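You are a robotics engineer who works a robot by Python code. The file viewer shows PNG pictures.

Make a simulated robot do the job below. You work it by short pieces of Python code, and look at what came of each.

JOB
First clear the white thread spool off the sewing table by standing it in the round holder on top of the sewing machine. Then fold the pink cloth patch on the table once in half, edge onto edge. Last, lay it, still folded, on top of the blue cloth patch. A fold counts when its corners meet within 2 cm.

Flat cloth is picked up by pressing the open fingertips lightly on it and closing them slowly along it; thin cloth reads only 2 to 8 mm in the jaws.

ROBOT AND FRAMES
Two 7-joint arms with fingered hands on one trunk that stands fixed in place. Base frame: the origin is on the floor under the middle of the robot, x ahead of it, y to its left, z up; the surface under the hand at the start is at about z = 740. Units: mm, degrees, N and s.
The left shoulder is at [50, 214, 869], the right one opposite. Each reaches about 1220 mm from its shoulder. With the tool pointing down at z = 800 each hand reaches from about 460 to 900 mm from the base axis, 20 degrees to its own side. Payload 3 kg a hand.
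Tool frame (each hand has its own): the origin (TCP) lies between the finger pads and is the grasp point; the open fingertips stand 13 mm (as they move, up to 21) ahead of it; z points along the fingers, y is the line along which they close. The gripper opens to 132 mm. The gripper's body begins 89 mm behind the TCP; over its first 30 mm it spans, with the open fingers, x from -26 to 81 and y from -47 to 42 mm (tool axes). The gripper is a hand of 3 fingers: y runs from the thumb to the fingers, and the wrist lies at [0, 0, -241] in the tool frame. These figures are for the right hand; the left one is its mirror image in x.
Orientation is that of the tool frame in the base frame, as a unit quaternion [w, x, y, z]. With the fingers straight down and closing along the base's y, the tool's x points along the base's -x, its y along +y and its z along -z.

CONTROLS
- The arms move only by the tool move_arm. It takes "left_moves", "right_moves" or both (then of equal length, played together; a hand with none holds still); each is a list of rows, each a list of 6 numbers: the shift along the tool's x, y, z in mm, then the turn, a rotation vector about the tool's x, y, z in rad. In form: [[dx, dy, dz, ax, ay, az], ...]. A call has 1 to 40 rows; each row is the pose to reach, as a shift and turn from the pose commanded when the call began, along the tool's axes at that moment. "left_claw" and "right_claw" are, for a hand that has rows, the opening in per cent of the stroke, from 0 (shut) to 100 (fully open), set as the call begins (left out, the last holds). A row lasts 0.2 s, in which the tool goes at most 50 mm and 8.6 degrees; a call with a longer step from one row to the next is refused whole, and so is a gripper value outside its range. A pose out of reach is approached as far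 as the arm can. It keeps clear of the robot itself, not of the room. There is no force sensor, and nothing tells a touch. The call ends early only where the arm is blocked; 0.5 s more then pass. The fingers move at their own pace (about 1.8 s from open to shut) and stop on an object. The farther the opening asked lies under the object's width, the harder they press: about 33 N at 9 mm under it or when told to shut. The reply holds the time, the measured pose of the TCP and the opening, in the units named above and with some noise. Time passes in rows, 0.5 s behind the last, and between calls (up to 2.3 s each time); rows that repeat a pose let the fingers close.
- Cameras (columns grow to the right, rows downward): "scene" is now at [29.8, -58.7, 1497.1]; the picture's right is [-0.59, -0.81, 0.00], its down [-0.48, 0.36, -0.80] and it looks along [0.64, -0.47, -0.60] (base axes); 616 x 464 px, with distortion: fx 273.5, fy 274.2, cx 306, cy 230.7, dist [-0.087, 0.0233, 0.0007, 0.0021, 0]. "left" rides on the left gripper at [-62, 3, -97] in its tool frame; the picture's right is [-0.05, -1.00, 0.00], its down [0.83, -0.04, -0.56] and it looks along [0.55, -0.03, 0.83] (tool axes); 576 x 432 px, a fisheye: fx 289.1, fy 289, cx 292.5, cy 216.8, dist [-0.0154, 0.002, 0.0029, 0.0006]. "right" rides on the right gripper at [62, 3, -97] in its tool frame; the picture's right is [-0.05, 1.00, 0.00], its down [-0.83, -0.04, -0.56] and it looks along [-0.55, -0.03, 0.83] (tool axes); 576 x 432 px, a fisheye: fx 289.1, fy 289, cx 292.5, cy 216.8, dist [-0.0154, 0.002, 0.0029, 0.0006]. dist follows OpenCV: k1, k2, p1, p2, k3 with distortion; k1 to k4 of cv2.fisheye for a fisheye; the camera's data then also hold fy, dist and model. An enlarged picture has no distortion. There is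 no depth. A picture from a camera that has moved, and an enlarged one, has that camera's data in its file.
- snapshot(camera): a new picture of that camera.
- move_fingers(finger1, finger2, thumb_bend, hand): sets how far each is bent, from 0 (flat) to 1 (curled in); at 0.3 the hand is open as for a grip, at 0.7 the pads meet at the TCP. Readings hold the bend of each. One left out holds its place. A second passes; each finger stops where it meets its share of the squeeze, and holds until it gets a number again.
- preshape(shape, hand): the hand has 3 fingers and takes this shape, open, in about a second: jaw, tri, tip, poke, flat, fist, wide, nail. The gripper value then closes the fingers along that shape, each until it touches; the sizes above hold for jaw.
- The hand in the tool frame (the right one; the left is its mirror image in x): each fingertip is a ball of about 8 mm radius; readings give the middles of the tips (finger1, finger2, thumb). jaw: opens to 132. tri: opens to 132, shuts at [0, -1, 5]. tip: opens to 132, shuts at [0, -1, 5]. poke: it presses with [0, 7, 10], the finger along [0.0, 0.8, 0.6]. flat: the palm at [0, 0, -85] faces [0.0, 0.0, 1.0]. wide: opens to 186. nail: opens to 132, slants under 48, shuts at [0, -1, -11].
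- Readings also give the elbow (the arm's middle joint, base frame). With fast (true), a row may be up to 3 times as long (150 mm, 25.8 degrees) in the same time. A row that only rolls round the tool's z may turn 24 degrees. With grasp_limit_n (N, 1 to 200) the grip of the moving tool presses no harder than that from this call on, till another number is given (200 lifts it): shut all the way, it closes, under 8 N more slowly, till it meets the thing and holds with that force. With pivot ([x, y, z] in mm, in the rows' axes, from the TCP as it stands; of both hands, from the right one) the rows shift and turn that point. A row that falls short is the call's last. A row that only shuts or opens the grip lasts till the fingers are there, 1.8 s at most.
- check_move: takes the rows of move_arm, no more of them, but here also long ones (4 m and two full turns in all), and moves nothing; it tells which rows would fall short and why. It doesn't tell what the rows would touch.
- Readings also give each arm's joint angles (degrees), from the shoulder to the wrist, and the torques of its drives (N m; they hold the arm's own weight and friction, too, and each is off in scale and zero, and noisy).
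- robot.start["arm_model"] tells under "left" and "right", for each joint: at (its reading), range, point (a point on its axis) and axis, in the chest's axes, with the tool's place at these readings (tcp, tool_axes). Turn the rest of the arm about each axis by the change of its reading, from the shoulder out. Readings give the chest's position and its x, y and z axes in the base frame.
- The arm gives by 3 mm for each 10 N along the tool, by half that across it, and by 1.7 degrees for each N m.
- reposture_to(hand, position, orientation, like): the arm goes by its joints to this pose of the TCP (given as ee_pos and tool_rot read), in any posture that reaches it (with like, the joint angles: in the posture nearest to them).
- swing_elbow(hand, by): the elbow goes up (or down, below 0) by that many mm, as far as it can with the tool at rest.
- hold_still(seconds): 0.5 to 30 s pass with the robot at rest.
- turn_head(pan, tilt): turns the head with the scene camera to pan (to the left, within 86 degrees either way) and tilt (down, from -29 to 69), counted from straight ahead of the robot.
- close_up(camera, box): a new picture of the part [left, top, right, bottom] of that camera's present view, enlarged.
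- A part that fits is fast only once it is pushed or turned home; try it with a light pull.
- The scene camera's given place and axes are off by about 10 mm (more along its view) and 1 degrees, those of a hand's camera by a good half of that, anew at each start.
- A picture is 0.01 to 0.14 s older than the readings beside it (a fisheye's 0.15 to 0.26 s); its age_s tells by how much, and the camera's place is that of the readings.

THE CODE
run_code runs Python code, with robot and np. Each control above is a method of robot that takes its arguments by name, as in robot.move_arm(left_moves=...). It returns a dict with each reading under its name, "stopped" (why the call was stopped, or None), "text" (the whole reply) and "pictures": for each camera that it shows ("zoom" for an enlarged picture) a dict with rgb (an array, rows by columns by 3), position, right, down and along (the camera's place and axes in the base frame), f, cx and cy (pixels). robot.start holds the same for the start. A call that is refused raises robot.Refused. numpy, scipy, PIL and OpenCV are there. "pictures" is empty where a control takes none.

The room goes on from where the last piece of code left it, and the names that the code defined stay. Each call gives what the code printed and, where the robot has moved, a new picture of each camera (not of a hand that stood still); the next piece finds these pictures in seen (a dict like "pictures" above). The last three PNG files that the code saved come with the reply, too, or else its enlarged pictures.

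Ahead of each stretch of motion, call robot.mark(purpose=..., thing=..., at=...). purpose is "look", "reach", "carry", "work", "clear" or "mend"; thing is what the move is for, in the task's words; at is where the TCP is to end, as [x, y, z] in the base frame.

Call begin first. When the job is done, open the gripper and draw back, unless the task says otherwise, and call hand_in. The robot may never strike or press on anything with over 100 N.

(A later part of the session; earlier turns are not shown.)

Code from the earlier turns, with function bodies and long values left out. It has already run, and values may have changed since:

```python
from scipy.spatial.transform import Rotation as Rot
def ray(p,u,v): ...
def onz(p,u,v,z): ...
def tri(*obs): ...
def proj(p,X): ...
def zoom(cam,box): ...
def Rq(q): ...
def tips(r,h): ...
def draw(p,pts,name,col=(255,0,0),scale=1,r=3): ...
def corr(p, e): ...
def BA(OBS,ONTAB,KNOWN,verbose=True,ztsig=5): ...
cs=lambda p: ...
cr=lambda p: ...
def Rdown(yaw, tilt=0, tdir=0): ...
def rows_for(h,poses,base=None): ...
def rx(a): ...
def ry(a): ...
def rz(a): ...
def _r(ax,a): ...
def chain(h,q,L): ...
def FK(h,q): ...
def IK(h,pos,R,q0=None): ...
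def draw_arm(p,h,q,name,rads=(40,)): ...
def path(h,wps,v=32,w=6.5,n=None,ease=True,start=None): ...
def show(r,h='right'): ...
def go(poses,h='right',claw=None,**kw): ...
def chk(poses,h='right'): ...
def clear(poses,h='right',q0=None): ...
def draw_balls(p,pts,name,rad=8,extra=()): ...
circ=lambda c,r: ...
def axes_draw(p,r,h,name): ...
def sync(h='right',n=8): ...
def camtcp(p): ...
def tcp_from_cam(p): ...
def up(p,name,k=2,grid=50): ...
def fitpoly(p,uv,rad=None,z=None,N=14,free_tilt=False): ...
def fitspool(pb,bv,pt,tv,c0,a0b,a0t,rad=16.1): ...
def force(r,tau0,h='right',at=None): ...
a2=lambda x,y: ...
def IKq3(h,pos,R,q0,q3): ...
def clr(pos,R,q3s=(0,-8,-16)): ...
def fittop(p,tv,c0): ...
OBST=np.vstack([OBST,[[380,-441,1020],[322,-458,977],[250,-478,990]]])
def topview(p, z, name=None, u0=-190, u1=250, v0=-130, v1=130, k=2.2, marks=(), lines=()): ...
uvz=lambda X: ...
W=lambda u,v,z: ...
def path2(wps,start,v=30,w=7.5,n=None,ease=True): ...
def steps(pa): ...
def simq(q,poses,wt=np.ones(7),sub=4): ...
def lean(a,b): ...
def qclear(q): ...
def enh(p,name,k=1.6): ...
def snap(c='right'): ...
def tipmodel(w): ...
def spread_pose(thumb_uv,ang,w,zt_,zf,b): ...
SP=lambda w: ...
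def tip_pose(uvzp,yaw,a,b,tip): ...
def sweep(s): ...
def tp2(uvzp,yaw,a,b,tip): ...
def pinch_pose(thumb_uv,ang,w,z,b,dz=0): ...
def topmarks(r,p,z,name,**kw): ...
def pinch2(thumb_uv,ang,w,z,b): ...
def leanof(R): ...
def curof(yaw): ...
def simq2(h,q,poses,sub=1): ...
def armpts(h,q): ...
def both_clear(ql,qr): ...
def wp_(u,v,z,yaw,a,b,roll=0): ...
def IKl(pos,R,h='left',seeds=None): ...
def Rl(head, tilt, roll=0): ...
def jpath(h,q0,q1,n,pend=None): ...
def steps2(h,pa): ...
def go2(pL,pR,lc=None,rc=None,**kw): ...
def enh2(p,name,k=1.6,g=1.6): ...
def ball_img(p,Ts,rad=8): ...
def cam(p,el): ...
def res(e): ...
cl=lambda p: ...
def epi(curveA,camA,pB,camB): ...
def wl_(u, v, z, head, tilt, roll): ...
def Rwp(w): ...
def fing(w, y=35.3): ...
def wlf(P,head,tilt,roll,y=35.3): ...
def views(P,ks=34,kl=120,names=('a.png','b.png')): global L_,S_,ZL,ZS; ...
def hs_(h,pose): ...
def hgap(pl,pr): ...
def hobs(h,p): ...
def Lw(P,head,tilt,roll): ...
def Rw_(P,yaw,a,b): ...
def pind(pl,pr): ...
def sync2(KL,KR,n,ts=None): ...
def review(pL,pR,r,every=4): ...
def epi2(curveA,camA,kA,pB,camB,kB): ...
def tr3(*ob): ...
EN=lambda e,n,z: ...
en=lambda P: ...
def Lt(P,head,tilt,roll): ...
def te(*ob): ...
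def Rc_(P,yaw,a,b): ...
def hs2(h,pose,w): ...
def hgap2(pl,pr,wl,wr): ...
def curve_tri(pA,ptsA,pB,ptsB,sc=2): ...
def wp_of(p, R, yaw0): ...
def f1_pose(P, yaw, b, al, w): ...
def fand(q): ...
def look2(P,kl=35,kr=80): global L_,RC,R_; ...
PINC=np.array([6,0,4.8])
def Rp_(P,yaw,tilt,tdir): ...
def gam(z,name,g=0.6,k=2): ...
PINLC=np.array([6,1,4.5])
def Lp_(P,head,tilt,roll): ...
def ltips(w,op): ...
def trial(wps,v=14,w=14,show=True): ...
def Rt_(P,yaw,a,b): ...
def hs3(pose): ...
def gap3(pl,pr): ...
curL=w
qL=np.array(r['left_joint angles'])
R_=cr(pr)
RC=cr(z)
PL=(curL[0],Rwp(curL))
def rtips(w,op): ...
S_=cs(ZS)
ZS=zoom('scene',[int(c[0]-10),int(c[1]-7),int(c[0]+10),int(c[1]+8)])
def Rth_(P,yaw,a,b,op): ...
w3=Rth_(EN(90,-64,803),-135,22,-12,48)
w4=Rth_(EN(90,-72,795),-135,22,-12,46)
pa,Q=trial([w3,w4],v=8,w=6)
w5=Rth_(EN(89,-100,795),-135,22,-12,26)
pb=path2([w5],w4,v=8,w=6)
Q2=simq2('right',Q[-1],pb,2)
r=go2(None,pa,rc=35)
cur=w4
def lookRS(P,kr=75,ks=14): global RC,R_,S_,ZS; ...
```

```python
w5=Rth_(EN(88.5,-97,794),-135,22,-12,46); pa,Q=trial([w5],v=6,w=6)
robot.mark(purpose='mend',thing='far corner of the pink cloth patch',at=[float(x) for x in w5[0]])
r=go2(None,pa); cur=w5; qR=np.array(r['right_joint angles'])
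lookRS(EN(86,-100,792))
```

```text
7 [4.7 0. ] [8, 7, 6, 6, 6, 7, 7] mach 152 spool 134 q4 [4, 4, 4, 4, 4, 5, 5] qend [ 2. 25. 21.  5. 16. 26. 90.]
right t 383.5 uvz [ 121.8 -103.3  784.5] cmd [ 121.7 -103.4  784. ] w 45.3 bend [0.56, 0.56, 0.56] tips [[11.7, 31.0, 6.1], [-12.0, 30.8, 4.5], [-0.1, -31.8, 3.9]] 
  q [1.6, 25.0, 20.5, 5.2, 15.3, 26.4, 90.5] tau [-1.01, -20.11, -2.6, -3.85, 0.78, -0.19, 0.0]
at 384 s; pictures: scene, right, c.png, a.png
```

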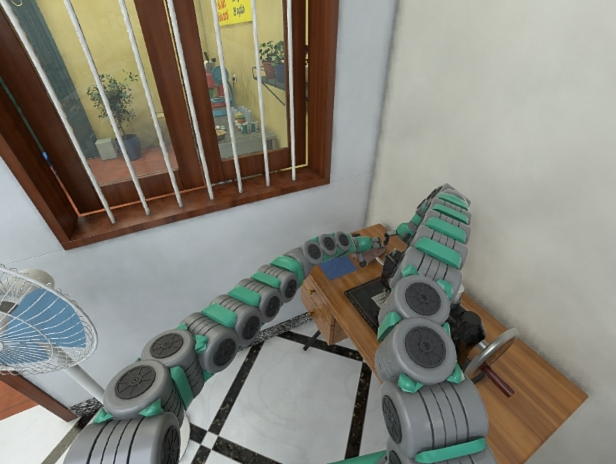

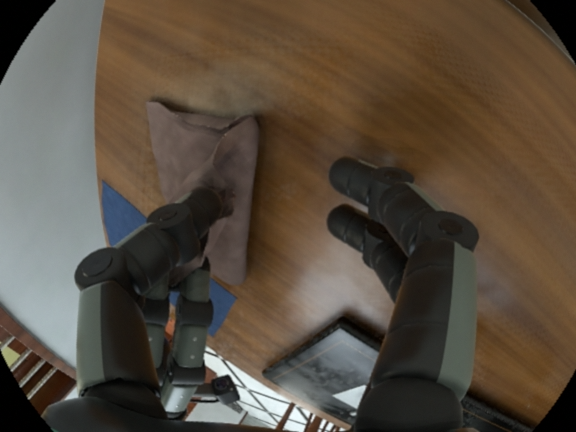

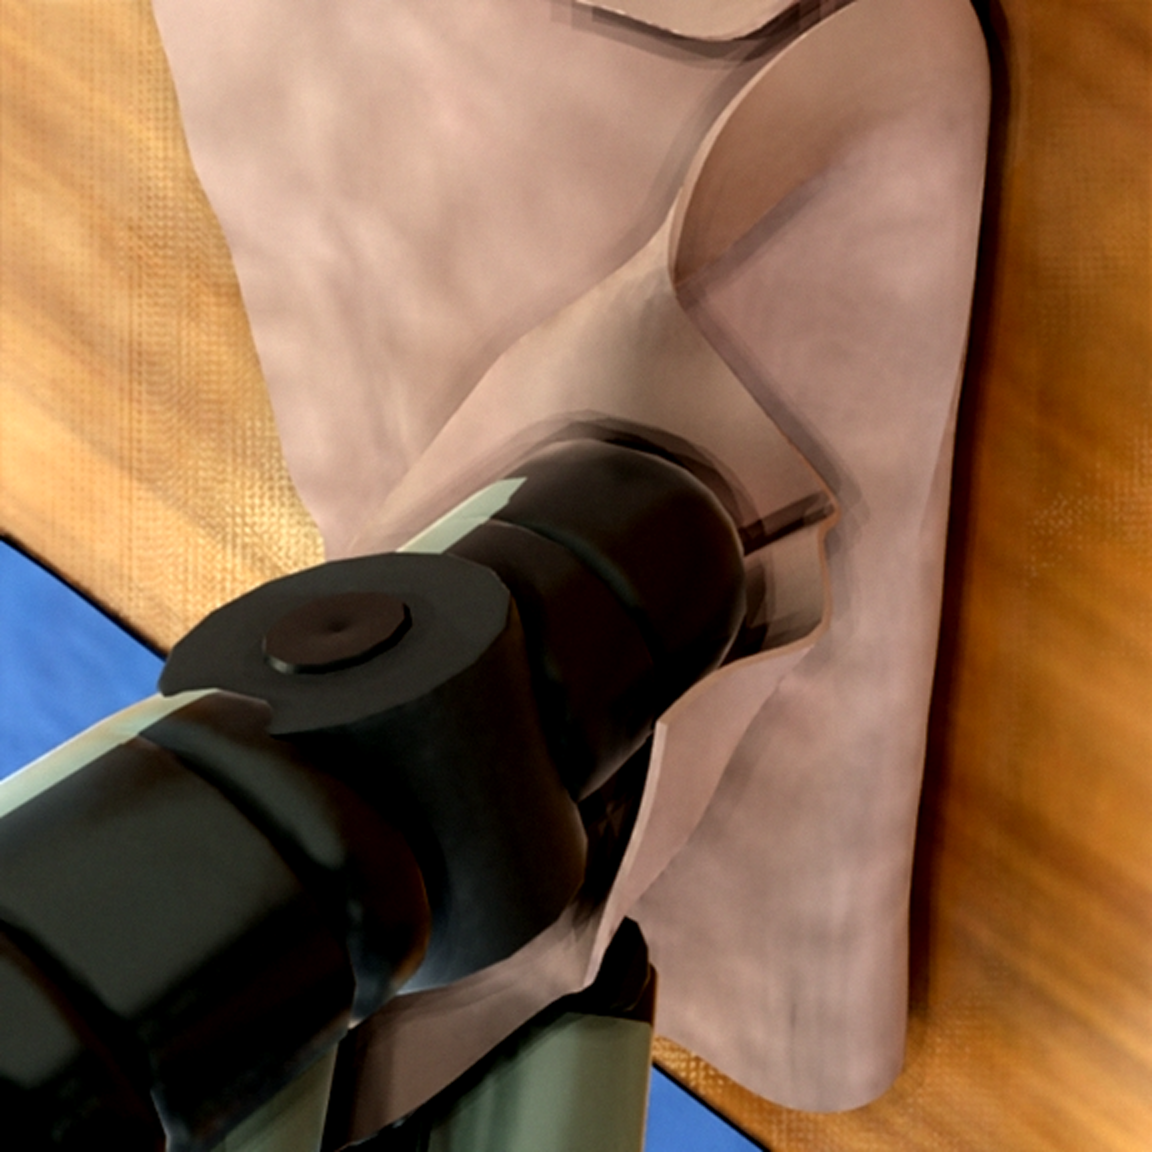

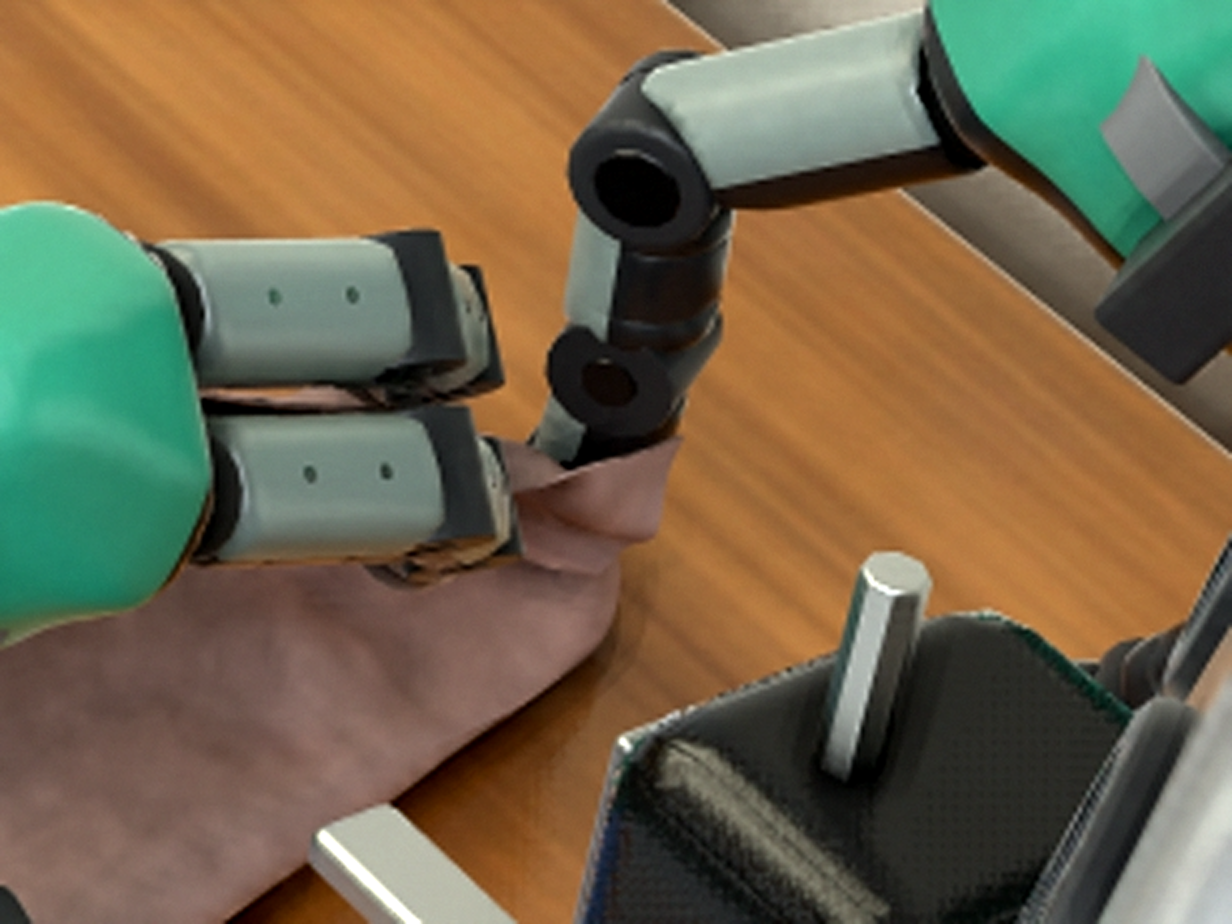

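```python
pts={}
for nm,a_,b_ in (('corner',(682,436),(661,722)),('bend',(657,537),(822,632)),('foldB',(576,472),(588,987)),('rear',(600,574),(836,515))):
    pts[nm],rs=te((S_,a_[0]/2,a_[1]/2),(RC,b_[0]/2,b_[1]/2)); print(nm,pts[nm],rs, 'tool',((W(*EN(*pts[nm]))-cur[0])@Rwp(cur)).round(1))
print({k:en(uvz(v)).tolist() for k,v in zip(('f1','f2','th'),tips(r,'right'))})
print('axes',[ (en(uvz(cur[0]+100*Rwp(cur)[:,i]))-en(uvz(cur[0]))).round().tolist() for i in range(3)])
print(PINC,PINLC)
```

```text
corner [  85.7 -108.3  803. ] [1.2, 1.2] tool [ -3.6 -25.8  -9. ]
bend [  82.8 -108.9  787.4] [0.9, 0.9] tool [ -6.6 -18.9   5. ]
foldB [  64.5 -102.1  807.2] [1.1, 1.1] tool [-24.2 -34.7  -9.6]
rear [  83.8 -102.   776. ] [1.0, 1.0] tool [ -5.2 -20.2  18.2]
{'f1': [104.7, -152.1, 766.1], 'f2': [81.1, -154.4, 767.4], 'th': [88.4, -97.1, 794.3]}
axes [[100.0, 7.0, 1.0], [7.0, -90.0, -42.0], [-2.0, 42.0, -91.0]]
[6.  0.  4.8] [6.  1.  4.5]
at 384 s; pictures: none, as the robot has not moved
```

```python
w6=Rth_(EN(85,-97,798.5),-152,22,-12,26); pa,Q=trial([w6],v=6,w=6)
print([hgap2(PL,p,0,46) for p in pa],hgap2(PL,pa[-1],0,26),rtips(w6,46),rtips(w6,26))
w7=Rth_(EN(85,-97,798.5),-152,22,-12,0); print(hgap2(PL,(w7[0],Rwp(w7)),0,0),rtips(w7,0))
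```

```text
5 [5. 5.] [7, 6, 5, 5, 5] mach 164 spool 135 q4 [5, 5, 5, 5, 5] qend [ -0.  24.  21.   6.  14.  26. 108.]
[(3, (0, 9)), (4, (0, 9)), (6, (0, 9)), (7, (0, 9)), (8, (0, 9))] (5, (0, 9)) [[84.8, -145.5, 774.0], [61.4, -141.1, 777.3], [87.2, -88.1, 802.6]] [[87.0, -136.7, 778.1], [63.6, -132.3, 781.4], [85.0, -97.0, 798.5]]
(5, (0, 9)) [[92.8, -113.7, 788.6], [69.5, -109.3, 792.0], [85.0, -97.0, 798.5]]
at 384 s; pictures: none, as the robot has not moved
```

```python
robot.mark(purpose='mend',thing='far corner of the pink cloth patch',at=[float(x) for x in w7[0]])
r=go2(None,pa); cur=w6
r=go2(None,[pa[-1]],rc=20); qR=np.array(r['right_joint angles'])
lookRS(EN(80,-104,795))
```

```text
right t 384.8 uvz [107.1 -97.  793.5] cmd [108.  -99.4 793.1] w 45.3 bend [0.56, 0.56, 0.56] tips [[11.7, 31.0, 6.1], [-12.0, 30.8, 4.5], [-0.1, -31.8, 3.9]] 
  q [-0.3, 24.2, 21.2, 5.8, 13.6, 25.9, 108.3] tau [-0.47, -19.51, -2.52, -3.05, 0.7, -0.22, 0.02]
right t 386.3 uvz [107.4 -97.3 793.1] cmd [108.  -99.4 793.1] w 24.6 bend [0.64, 0.64, 0.63] tips [[12.5, 18.3, 4.9], [-12.6, 18.7, 5.1], [0.3, -19.3, 3.2]] 
  q [-0.3, 24.2, 21.2, 5.8, 13.6, 25.9, 108.2] tau [-0.22, -20.34, -2.82, -4.07, 0.8, -0.1, 0.01]
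at 387 s; pictures: scene, right, c.png, a.png
```

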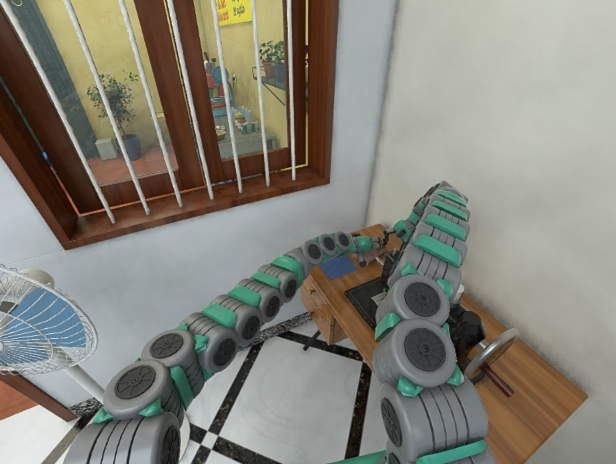

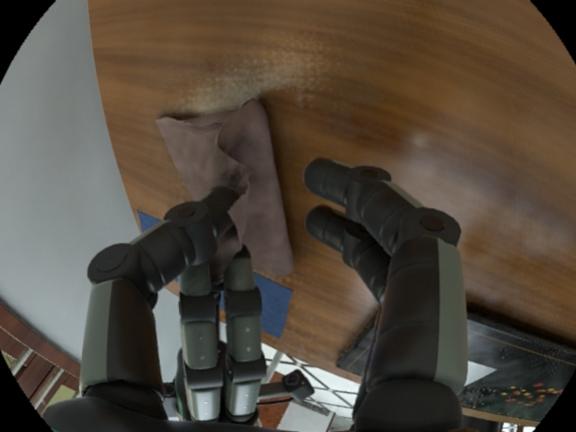

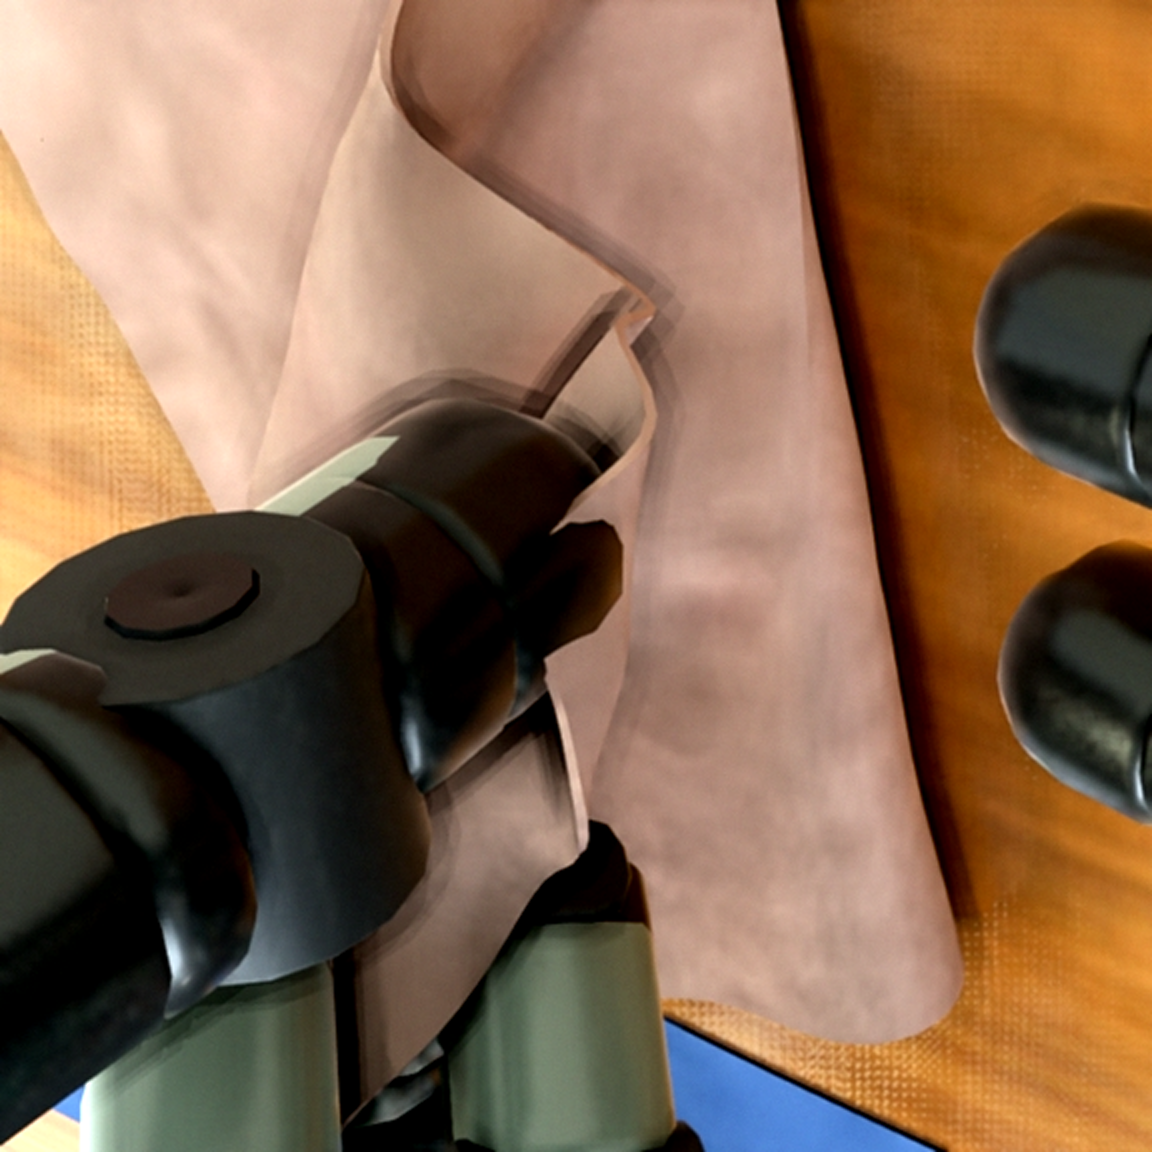

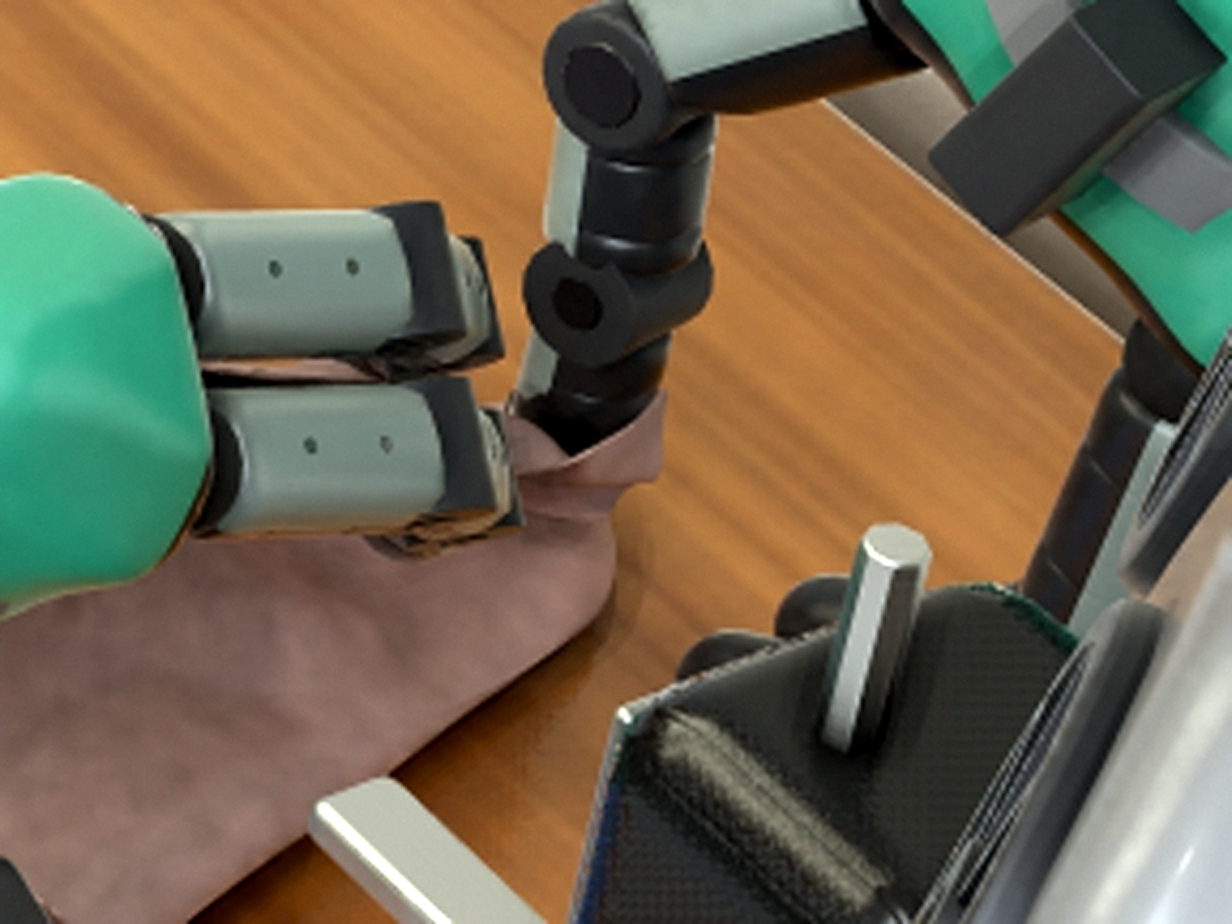

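```python
pts={}
pm=np.array(r['right_ee_pos']); 
for nm,a_,b_ in (('corner',(665,392),(515,597)),('bend',(657,480),(652,418)),('foldB',(570,457),(584,848)),('rear',(603,520),(652,312)),('mid',(622,432),(553,680))):
    pts[nm],rs=te((S_,a_[0]/2,a_[1]/2),(RC,b_[0]/2,b_[1]/2)); print(nm,pts[nm],rs, 'tool',((W(*EN(*pts[nm]))-pm)@Rwp(cur)).round(1))
print({k:en(uvz(v)).tolist() for k,v in zip(('f1','f2','th'),tips(r,'right'))})
c=proj(R_,W(*EN(82,-103,799)))[0]; z=zoom('right',[int(c[0]-35),int(c[1]-35),int(c[0]+35),int(c[1]+35)]); gam(z,'c.png',0.55,2)
```

```text
corner [  86.2 -105.   804.2] [0.7, 0.7] tool [  2.1 -15.5  -5.6]
bend [  87.9 -105.8  788.2] [0.2, 0.2] tool [ 5.8 -8.6  8.6]
foldB [  66.  -100.7  803.8] [0.4, 0.4] tool [-18.4 -14.6  -2.9]
rear [ 88.9 -99.2 776.9] [0.1, 0.1] tool [  6.8 -10.1  21.6]
mid [  78.1 -102.8  801.7] [0.2, 0.2] tool [ -5.9 -14.6  -2.2]
{'f1': [88.5, -132.5, 779.8], 'f2': [64.0, -127.9, 782.3], 'th': [85.0, -97.6, 798.0]}
at 387 s; pictures: c.png
```

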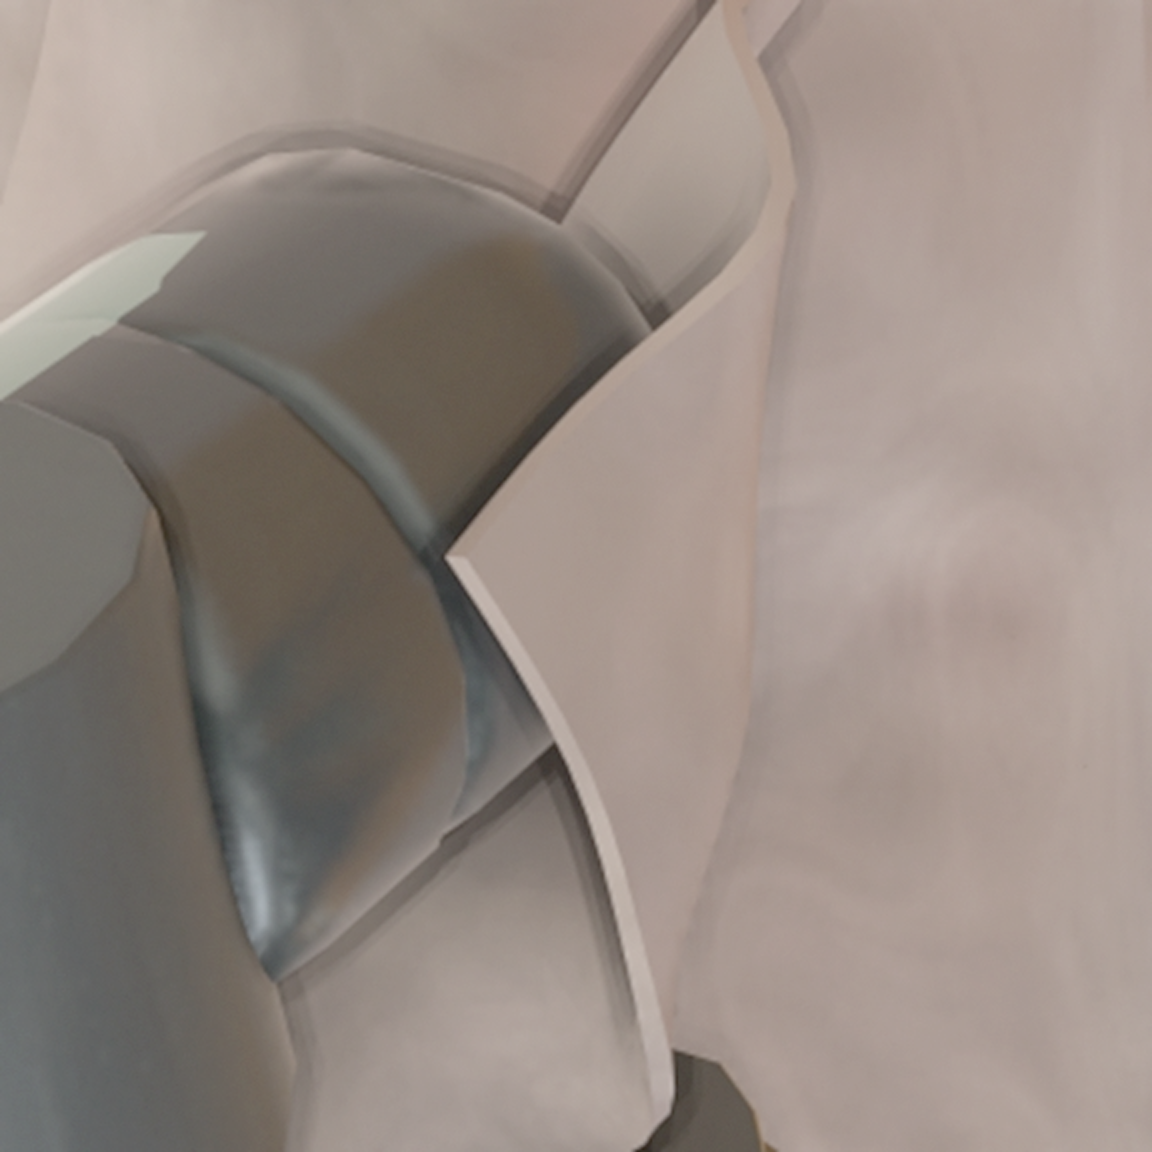

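```python
w7=Rth_(EN(85,-96,798.5),-152,22,-12,0); pa=path2([w7],cur,v=7,w=6,n=2,ease=False)
r=go2(None,pa+[pa[-1]]*5,rc=0,grasp_limit_n=7); cur=w7
r=go2(None,[pa[-1]]*2,rc=0,grasp_limit_n=14); qR=np.array(r['right_joint angles'])
lookRS(EN(80,-102,795),60)
```

```text
right t 388.8 uvz [103.7 -86.7 798.4] cmd [105.3 -86.9 798.4] w 0.0 bend [0.72, 0.71, 0.7] tips [[12.4, 3.1, 4.6], [-12.3, 4.5, 7.2], [0.2, -6.3, 5.3]] 
  q [-0.4, 24.6, 20.6, 5.2, 14.4, 26.3, 109.5] tau [-0.4, -20.01, -2.85, -4.14, 0.79, -0.09, -0.01]
right t 389.4 uvz [103.7 -86.7 798.4] cmd [105.3 -86.9 798.4] w 0.0 bend [0.75, 0.71, 0.7] tips [[11.7, -2.0, 2.5], [-11.7, 5.3, 5.6], [-0.4, -2.7, 5.0]] 
  q [-0.4, 24.6, 20.6, 5.2, 14.4, 26.3, 109.5] tau [-0.68, -19.49, -2.17, -3.22, 0.76, 0.02, -0.01]
at 390 s; pictures: scene, right, c.png, a.png
```

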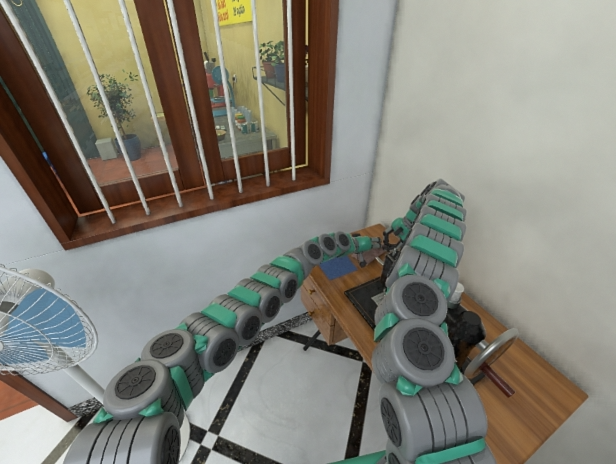

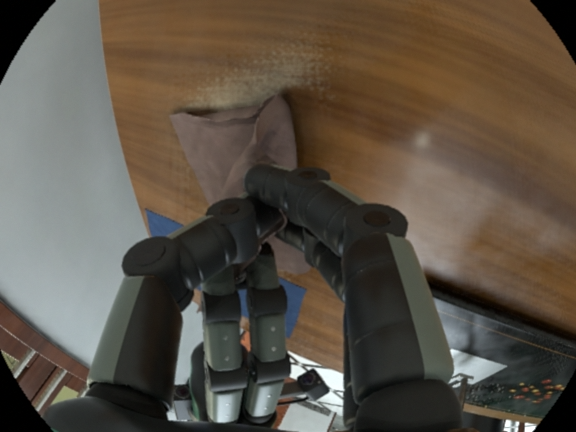

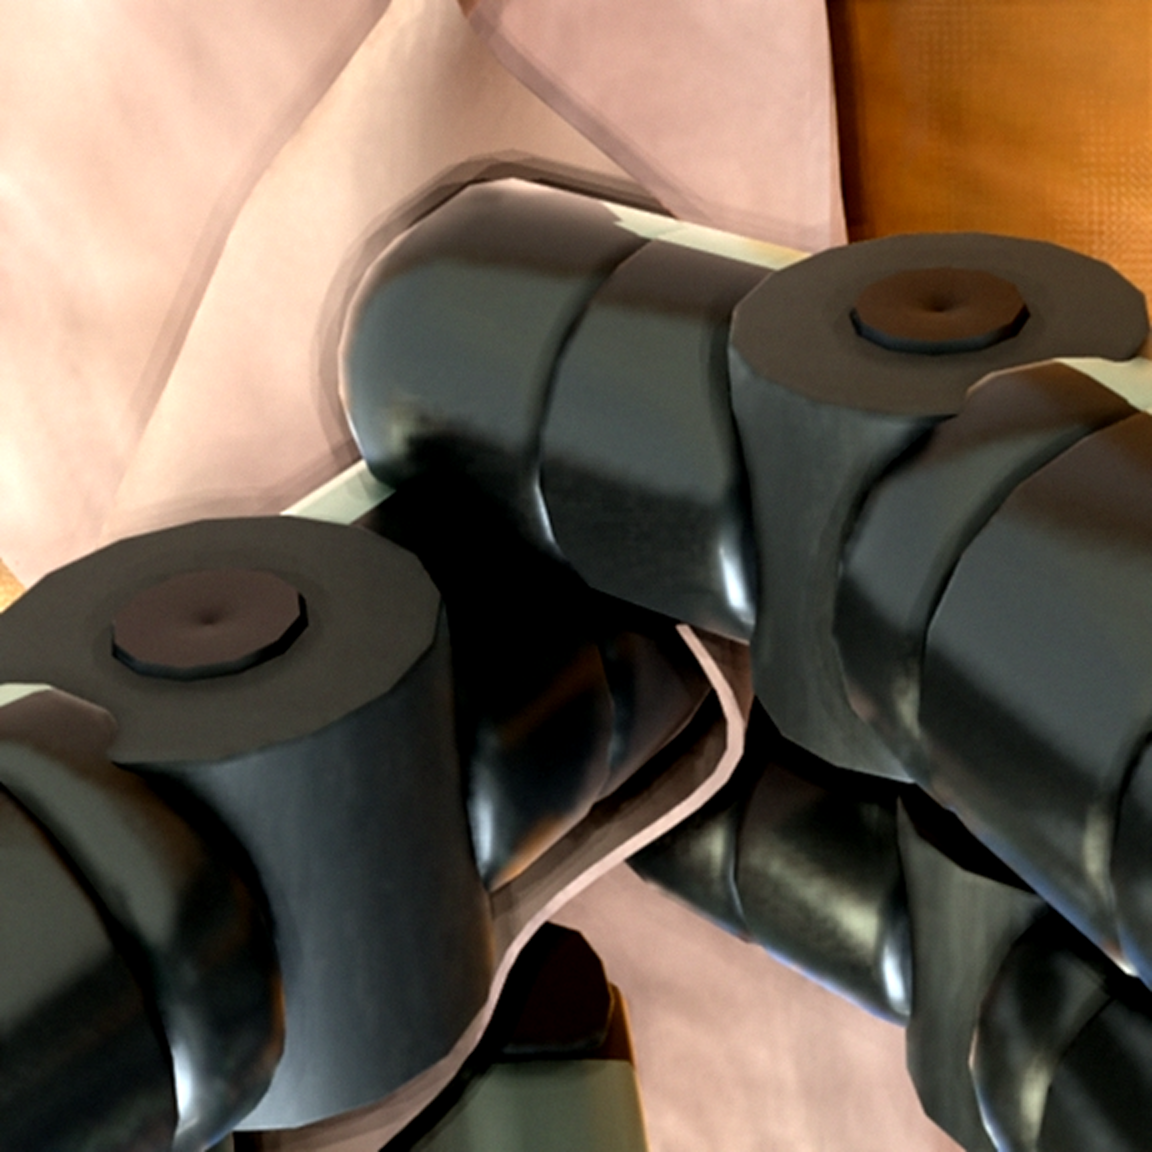

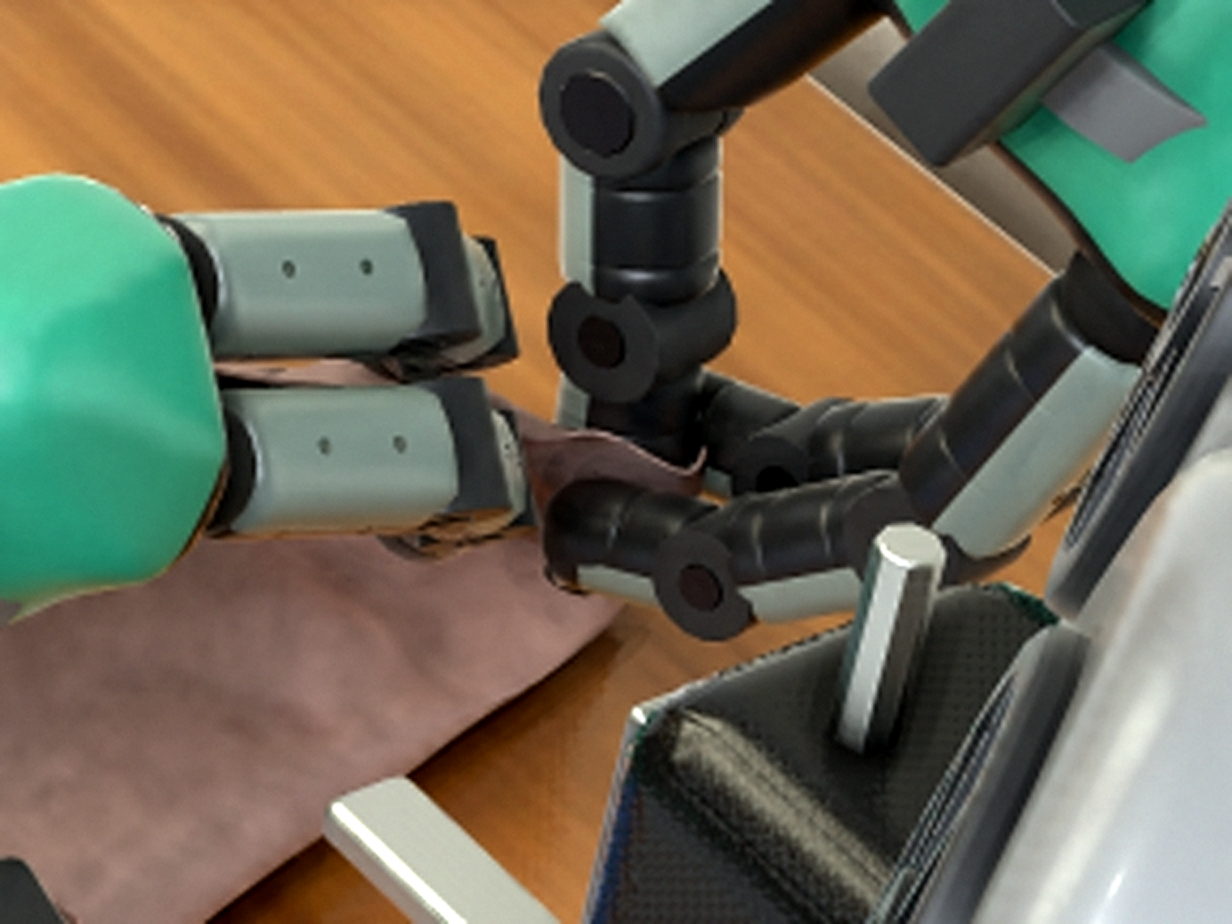

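```python
PINQ=np.array([-6,1.3,5.3])
def Rq_(P,yaw,a,b):
    w=wp_(0,0,0,yaw,a,b); return (W(*P)-Rwp(w)@PINQ,)+w[1:]
print(en(uvz(cur[0]+Rwp(cur)@PINQ)), curL[1:], Lp_(EN(60,-78,813),8,66,-135)[1:])
KL=[curL,Lp_(EN(59,-76,813),8,66,-90),Lp_(EN(58,-72,813),9,65,-45),Lp_(EN(58,-64,810),10,63,0)]
KR=[cur,Rq_(EN(90,-94,802),-146,20,-11),Rq_(EN(96,-82,807),-140,18,-10),Rq_(EN(99,-66,809),-135,16,-9)]
pL,pR=sync2(KL,KR,19)
print(steps2('left',pL),steps2('right',pR))
QL=simq2('left',qL,pL,2); QR=simq2('right',qR,pR,2)
print([hgap2(a,b,0,0) for a,b in zip(pL,pR)])
print([int(np.linalg.norm(a[0]+a[1]@PINLC-b[0]-b[1]@PINQ)) for a,b in zip(pL,pR)])
for i in (0,6,12,18): print(both_clear(QL[i],QR[i]),fand(QL[i]), np.linalg.norm(FK('left',QL[i])[0]-pL[i][0]).round(1))
```

```text
[  76.8 -103.4  793.7] (-111.7, 66, -66.7, 0) (-111.7, 66, -66.7, 0)
(np.float64(2.361368074866527), np.float64(7.858902405131359)) (np.float64(3.437093751087726), np.float64(1.1312479477993018))
[(5, (0, 9)), (7, (0, 9)), (9, (0, 9)), (10, (0, 9)), (12, (0, 9)), (14, (0, 9)), (16, (1, 1)), (16, (1, 1)), (17, (1, 1)), (18, (1, 1)), (18, (1, 1)), (18, (1, 1)), (18, (1, 1)), (18, (1, 1)), (17, (3, 9)), (16, (3, 9)), (16, (3, 9)), (16, (3, 9)), (16, (3, 9))]
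[35, 35, 36, 36, 36, 37, 37, 38, 38, 38, 39, 39, 40, 40, 40, 40, 41, 41, 41]
L [-1, 34, -21, -1, 42, 9, -99] mach 113 spool 400 umax -97 vmax -99 zmin 884 | R [0, 25, 20, 5, 15, 27, 110] mach 166 spool 146 umax 155 vmax -153 zmin 963 | LR 258 142 0.0
L [-6, 31, -18, 3, 63, 8, -71] mach 112 spool 397 umax -97 vmax -100 zmin 888 | R [1, 27, 18, 2, 16, 29, 108] mach 149 spool 137 umax 158 vmax -132 zmin 975 | LR 261 159 0.0
L [-18, 29, -10, 7, 81, 9, -42] mach 114 spool 392 umax -96 vmax -98 zmin 895 | R [3, 28, 16, -1, 17, 31, 106] mach 128 spool 130 umax 153 vmax -112 zmin 983 | LR 255 203 0.0
L [-32, 28, 0, 7, 76, 10, -1] mach 122 spool 386 umax -95 vmax -89 zmin 900 | R [6, 30, 13, -4, 18, 33, 107] mach 104 spool 119 umax 145 vmax -91 zmin 987 | LR 247 245 0.0
at 390 s; pictures: none, as the robot has not moved
```

```python
for a,b in ((14,0),(18,0),(22,0),(14,6),(18,6),(18,-5),(10,10)):
    w=Rq_(EN(108,-12,754),-135,a,b); pa=path2([w],KR[-1],v=20,w=8); Q=simq2('right',QR[-1],pa,2)
    wl=Lp_(EN(60,-12,757),12,60,0)
    print(a,b,both_clear(qL,Q[-1]).split('|')[1],hgap2((wl[0],Rwp(wl)),pa[-1],0,0),rtips(w,0))
KR=[cur,Rq_(EN(90,-95,801),-146,21,-11),Rq_(EN(96,-83,807),-140,20,-8),Rq_(EN(99,-66,809),-135,19,-5)]
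pL,pR=sync2(KL,KR,19); QR=simq2('right',qR,pR,2)
print([hgap2(a,b,0,0)[0] for a,b in zip(pL,pR)]); print(both_clear(QL[-1],QR[-1]))
```

```text
14 0  R [10, 33, 6, -6, 10, 31, 115] mach 43 spool 134 umax 92 vmax -33 zmin 936  (21, (3, 9)) [[126.4, -17.3, 754.5], [102.6, -19.0, 752.2], [112.9, -1.9, 758.2]]
18 0  R [-2, 31, 15, -3, 14, 28, 108] mach 66 spool 161 umax 92 vmax -45 zmin 933  (20, (3, 9)) [[126.4, -17.4, 754.7], [102.7, -18.8, 751.6], [112.8, -2.2, 759.0]]
22 0  R [-5, 29, 17, 1, 14, 24, 103] mach 88 spool 168 umax 92 vmax -58 zmin 929  (19, (3, 9)) [[126.4, -17.4, 754.9], [102.8, -18.7, 751.0], [112.6, -2.5, 759.8]]
14 6  R [-6, 33, 16, -5, 8, 30, 112] mach 63 spool 180 umax 73 vmax -33 zmin 936  (19, (15, 16)) [[126.2, -17.5, 756.4], [102.7, -19.0, 752.0], [112.6, -1.8, 758.2]]
18 6  R [-11, 30, 19, -1, 8, 25, 107] mach 89 spool 191 umax 73 vmax -45 zmin 932  (19, (3, 9)) [[126.2, -17.6, 756.6], [102.8, -18.9, 751.4], [112.5, -2.0, 759.0]]
18 -5  R [9, 32, 8, -5, 18, 31, 112] mach 45 spool 124 umax 113 vmax -45 zmin 932  (21, (3, 9)) [[126.5, -17.1, 753.0], [102.6, -18.8, 751.7], [113.0, -2.3, 759.0]]
10 10  R [-2, 34, 12, -7, 2, 32, 115] mach 59 spool 183 umax 60 vmax -20 zmin 936  (9, (15, 16)) [[126.1, -17.5, 757.5], [102.7, -19.1, 752.4], [112.6, -1.5, 757.4]]
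[6, 7, 9, 10, 12, 14, 15, 17, 18, 18, 18, 18, 19, 17, 16, 15, 14, 14, 15]
L [-32, 28, 0, 7, 76, 10, -1] mach 122 spool 386 umax -95 vmax -89 zmin 900 | R [-1, 26, 17, 2, 12, 28, 101] mach 144 spool 158 umax 128 vmax -101 zmin 986 | LR 235
at 390 s; pictures: none, as the robot has not moved
```

```python
print([uvz(o).round().tolist() for o in OBST])
w=Rq_(EN(108,-12,754),-135,18,0); pa=path2([w],KR[-1],v=20,w=8); Q=simq2('right',QR[-1],pa,2)
print([uvz(x).round().tolist() for x in FK('right',Q[-1])[2]])
A=armpts('right',Q[-1]); D=np.linalg.norm(A[:,None]-OBST[None],axis=2); i=np.unravel_index(D.argmin(),D.shape); print(uvz(A[i[0]]).round(),uvz(OBST[i[1]]).round())
print([uvz(x).round().tolist() for x in FK('right',qR)[2]])
print({k:v for k,v in r.items() if 'elbow' in k})
print([j['range'] for j in robot.start['arm_model']['right']['joints']] if 'joints' in robot.start['arm_model']['right'] else robot.start['arm_model']['right'])
```

```text
[[-75.0, -268.0, 830.0], [-75.0, -268.0, 870.0], [-75.0, -268.0, 910.0], [-75.0, -268.0, 950.0], [-75.0, -268.0, 970.0], [-31.0, -267.0, 830.0], [-31.0, -267.0, 870.0], [-31.0, -267.0, 910.0], [-31.0, -267.0, 950.0], [-31.0, -267.0, 970.0], [-31.0, -315.0, 830.0], [-31.0, -315.0, 870.0], [-31.0, -315.0, 910.0], [-31.0, -315.0, 950.0], [-31.0, -315.0, 970.0], [-77.0, -313.0, 830.0], [-77.0, -313.0, 870.0], [-77.0, -313.0, 910.0], [-77.0, -313.0, 950.0], [-77.0, -313.0, 970.0], [-58.0, -280.0, 988.0], [-55.0, -204.0, 890.0], [-45.0, -204.0, 890.0], [-52.0, -237.0, 890.0], [-47.0, -480.0, 965.0], [-47.0, -440.0, 965.0], [-47.0, -401.0, 965.0], [-47.0, -361.0, 965.0], [-47.0, -322.0, 965.0], [-47.0, -283.0, 965.0], [-44.0, -477.0, 1020.0], [-43.0, -538.0, 977.0], [-43.0, -612.0, 990.0]]
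[[-350.0, -736.0, 869.0], [-350.0, -736.0, 954.0], [-341.0, -699.0, 1019.0], [-324.0, -635.0, 1057.0], [-306.0, -562.0, 1056.0], [-270.0, -495.0, 1055.0], [-219.0, -439.0, 1054.0], [-168.0, -383.0, 1055.0], [-117.0, -326.0, 1058.0], [-67.0, -270.0, 1062.0], [-16.0, -214.0, 1069.0], [27.0, -166.0, 1074.0], [69.0, -109.0, 1046.0], [92.0, -64.0, 990.0], [92.0, -45.0, 933.0]]
[ -67. -270. 1062.] [ -58. -280.  988.]
[[-350.0, -736.0, 869.0], [-350.0, -736.0, 954.0], [-342.0, -705.0, 1023.0], [-328.0, -650.0, 1072.0], [-309.0, -580.0, 1093.0], [-266.0, -521.0, 1113.0], [-203.0, -481.0, 1129.0], [-141.0, -439.0, 1138.0], [-79.0, -396.0, 1141.0], [-17.0, -352.0, 1137.0], [43.0, -307.0, 1126.0], [95.0, -268.0, 1116.0], [137.0, -220.0, 1076.0], [152.0, -177.0, 1016.0], [140.0, -154.0, 961.0]]
{'left_elbow': [523.9, -24.3, 965.4], 'right_elbow': [508.8, -433.9, 1136.7]}
{'at': [30.66, -1.06, 0.54, 18.35, -1.15, 36.59, -74.72], 'range': [[-141.0, 141.0], [-24.0, 37.0], [-36.0, 36.0], [-17.0, 37.0], [-164.0, 164.0], [-39.0, 39.0], [-172.0, 172.0]], 'point': [[50.0, -213.7, -85.0], [46.4, -211.6, 151.5], [38.8, -207.9, 302.7], [137.1, -271.7, 561.4], [198.2, -308.4, 587.0], [351.9, -400.7, 526.4], [351.9, -400.7, 466.4]], 'axis': [[0.0, 0.0, -1.0], [1.5299, 2.5806, 0.0], [1.7177, -1.0184, 0.1107], [2.036, 3.4423, 0.075], [0.8068, -0.4845, 0.3381], [1.5447, 2.5718, -0.0001], [0.0, -0.0001, -1.0]], 'slides': [False, False, False, False, False, False, False], 'tcp': [351.9, -400.8, 285.0], 'tool_axes': [[-0.6912, 0.7227, -0.0001], [0.7227, 0.6912, 0.0], [0.0, -0.0001, -1.0]]}
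at 390 s; pictures: none, as the robot has not moved
```

```python
def mach(q):
    D=np.linalg.norm(armpts('right',q)[:,None]-OBST[None],axis=2); return int(D[:,:-3].min()),int(D[:,-3].min())
def nullscan(h,q,pose,steps=8,d=4):
    out=[]
    for sg in (1,-1):
        qq=np.array(q,float); prev=None
        for k in range(steps):
            pc_,Rc0,_=FK(h,qq); J=np.zeros((6,7))
            for i in range(7):
                dq=qq.copy(); dq[i]+=0.01; p2,R2,_=FK(h,dq); J[:,i]=np.r_[p2-pc_,Rot.from_matrix(R2@Rc0.T).as_rotvec()*300]/0.01
            v=np.linalg.svd(J)[2][-1]
            if prev is None: v=v*np.sign(v[0])*sg
            elif v@prev<0: v=-v
            prev=v; qq=simq2(h,qq+d*v,[pose],1)[0]; out.append((sg*(k+1),qq.round().astype(int).tolist(),mach(qq)))
    return sorted(out)
for a,b in ((22,6),(26,6),(26,0),(22,10),(30,0)):
    w=Rq_(EN(108,-12,754),-135,a,b); pa=path2([w],KR[-1],v=20,w=8); Q=simq2('right',QR[-1],pa,2)
    wl=Lp_(EN(60,-12,757),12,60,0)
    print(a,b,Q[-1].round(),mach(Q[-1]),hgap2((wl[0],Rwp(wl)),pa[-1],0,0),rtips(w,0))
w=Rq_(EN(108,-12,754),-135,18,3); pa=path2([w],KR[-1],v=20,w=8); Q=simq2('right',QR[-1],pa,2)
for x in nullscan('right',Q[-1],pa[-1],6,5): print(x)
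```

```text
22 6 [ -7.  26.  17.   5.   5.  20. 105.] (112, 188) (18, (3, 9)) [[126.1, -17.7, 756.8], [102.9, -18.7, 750.8], [112.3, -2.4, 759.8]]
26 6 [ -6.  25.  18.   7.   7.  17. 101.] (114, 187) (17, (3, 9)) [[126.1, -17.8, 757.0], [103.0, -18.5, 750.2], [112.0, -2.7, 760.5]]
26 0 [-3. 27. 17.  5. 15. 20. 99.] (106, 168) (19, (3, 9)) [[126.4, -17.5, 755.1], [102.8, -18.4, 750.4], [112.4, -2.9, 760.5]]
22 10 [ -9.  25.  18.   6.  -0.  18. 108.] (118, 201) (17, (3, 9)) [[125.8, -17.8, 758.1], [103.0, -18.7, 750.7], [112.0, -2.3, 759.7]]
30 0 [-3. 25. 18.  7. 18. 18. 94.] (110, 168) (18, (3, 9)) [[126.3, -17.6, 755.3], [103.0, -18.2, 749.9], [112.2, -3.4, 761.2]]
(-6, [-2, 37, 16, -11, 21, 34, 115], (11, 163))
(-5, [-5, 36, 18, -10, 21, 33, 113], (16, 167))
(-4, [-8, 35, 19, -8, 19, 31, 111], (31, 171))
(-3, [-9, 33, 19, -6, 16, 30, 109], (47, 174))
(-2, [-9, 32, 19, -3, 13, 28, 107], (64, 176))
(-1, [-7, 30, 17, -1, 11, 26, 107], (79, 176))
(1, [0, 28, 13, 2, 7, 24, 108], (101, 171))
(2, [3, 28, 10, 3, 7, 23, 110], (108, 167))
(3, [7, 27, 8, 4, 7, 22, 111], (113, 162))
(4, [11, 27, 5, 4, 7, 22, 112], (116, 157))
(5, [15, 27, 2, 5, 8, 22, 113], (118, 150))
(6, [19, 27, -1, 5, 8, 22, 115], (119, 143))
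at 390 s; pictures: none, as the robot has not moved
```

```python
KR=[cur,Rq_(EN(90,-95,801),-146,22,-10),Rq_(EN(96,-83,807),-140,22,-6),Rq_(EN(99,-66,809),-135,22,-2)]
pL,pR=sync2(KL,KR,19); QR=simq2('right',qR,pR,2)
g=[hgap2(a,b,0,0)[0] for a,b in zip(pL,pR)]; print(g,both_clear(QL[-1],QR[-1]))
assert min(g)>=4
robot.mark(purpose='mend',thing='top layer of the pink cloth patch',at=[float(x) for x in KR[-1][0]])
r=go2(pL,pR); cur=KR[-1]; curL=KL[-1]; qR=np.array(r['right_joint angles']); qL=np.array(r['left_joint angles']); PL=(curL[0],Rwp(curL))
look2(EN(80,-66,795),110,130)
c=proj(cs(seen['scene']),W(*EN(70,-60,785)))[0]; ZS=zoom('scene',[int(c[0]-36),int(c[1]-27),int(c[0]+36),int(c[1]+27)]); enh2(ZS,'a.png',2); S_=cs(ZS)
```

```text
[5, 7, 9, 10, 12, 13, 15, 16, 17, 17, 17, 17, 17, 16, 14, 13, 13, 13, 13] L [-32, 28, 0, 7, 76, 10, -1] mach 122 spool 386 umax -95 vmax -89 zmin 900 | R [-2, 24, 18, 6, 8, 23, 99] mach 165 spool 177 umax 116 vmax -110 zmin 983 | LR 226
left t 393.8 uvz [ 63.6 -59.  815.7] cmd [ 63.7 -61.2 817.4] w 0.0 bend [0.73, 0.72, 0.7] tips [[-12.0, -0.3, 4.7], [12.1, 2.7, 5.4], [-1.0, -2.5, 3.7]] 
  q [-31.1, 28.1, -0.2, 7.3, 76.1, 10.0, -0.3] tau [0.6, -25.93, -0.64, -0.8, 0.53, 1.56, -0.05]
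right t 393.8 uvz [103.9 -42.2 817.2] cmd [107.5 -42.4 815.3] w 0.0 bend [0.75, 0.71, 0.7] tips [[12.0, -3.7, 2.4], [-11.7, 5.3, 5.6], [0.0, -2.5, 4.6]] 
  q [-4.0, 24.3, 19.3, 4.9, 7.7, 23.9, 99.1] tau [0.88, -23.02, -1.2, -10.79, 0.24, -3.54, 0.07]
at 397 s; pictures: scene, right, left, b.png, c.png, a.png
```

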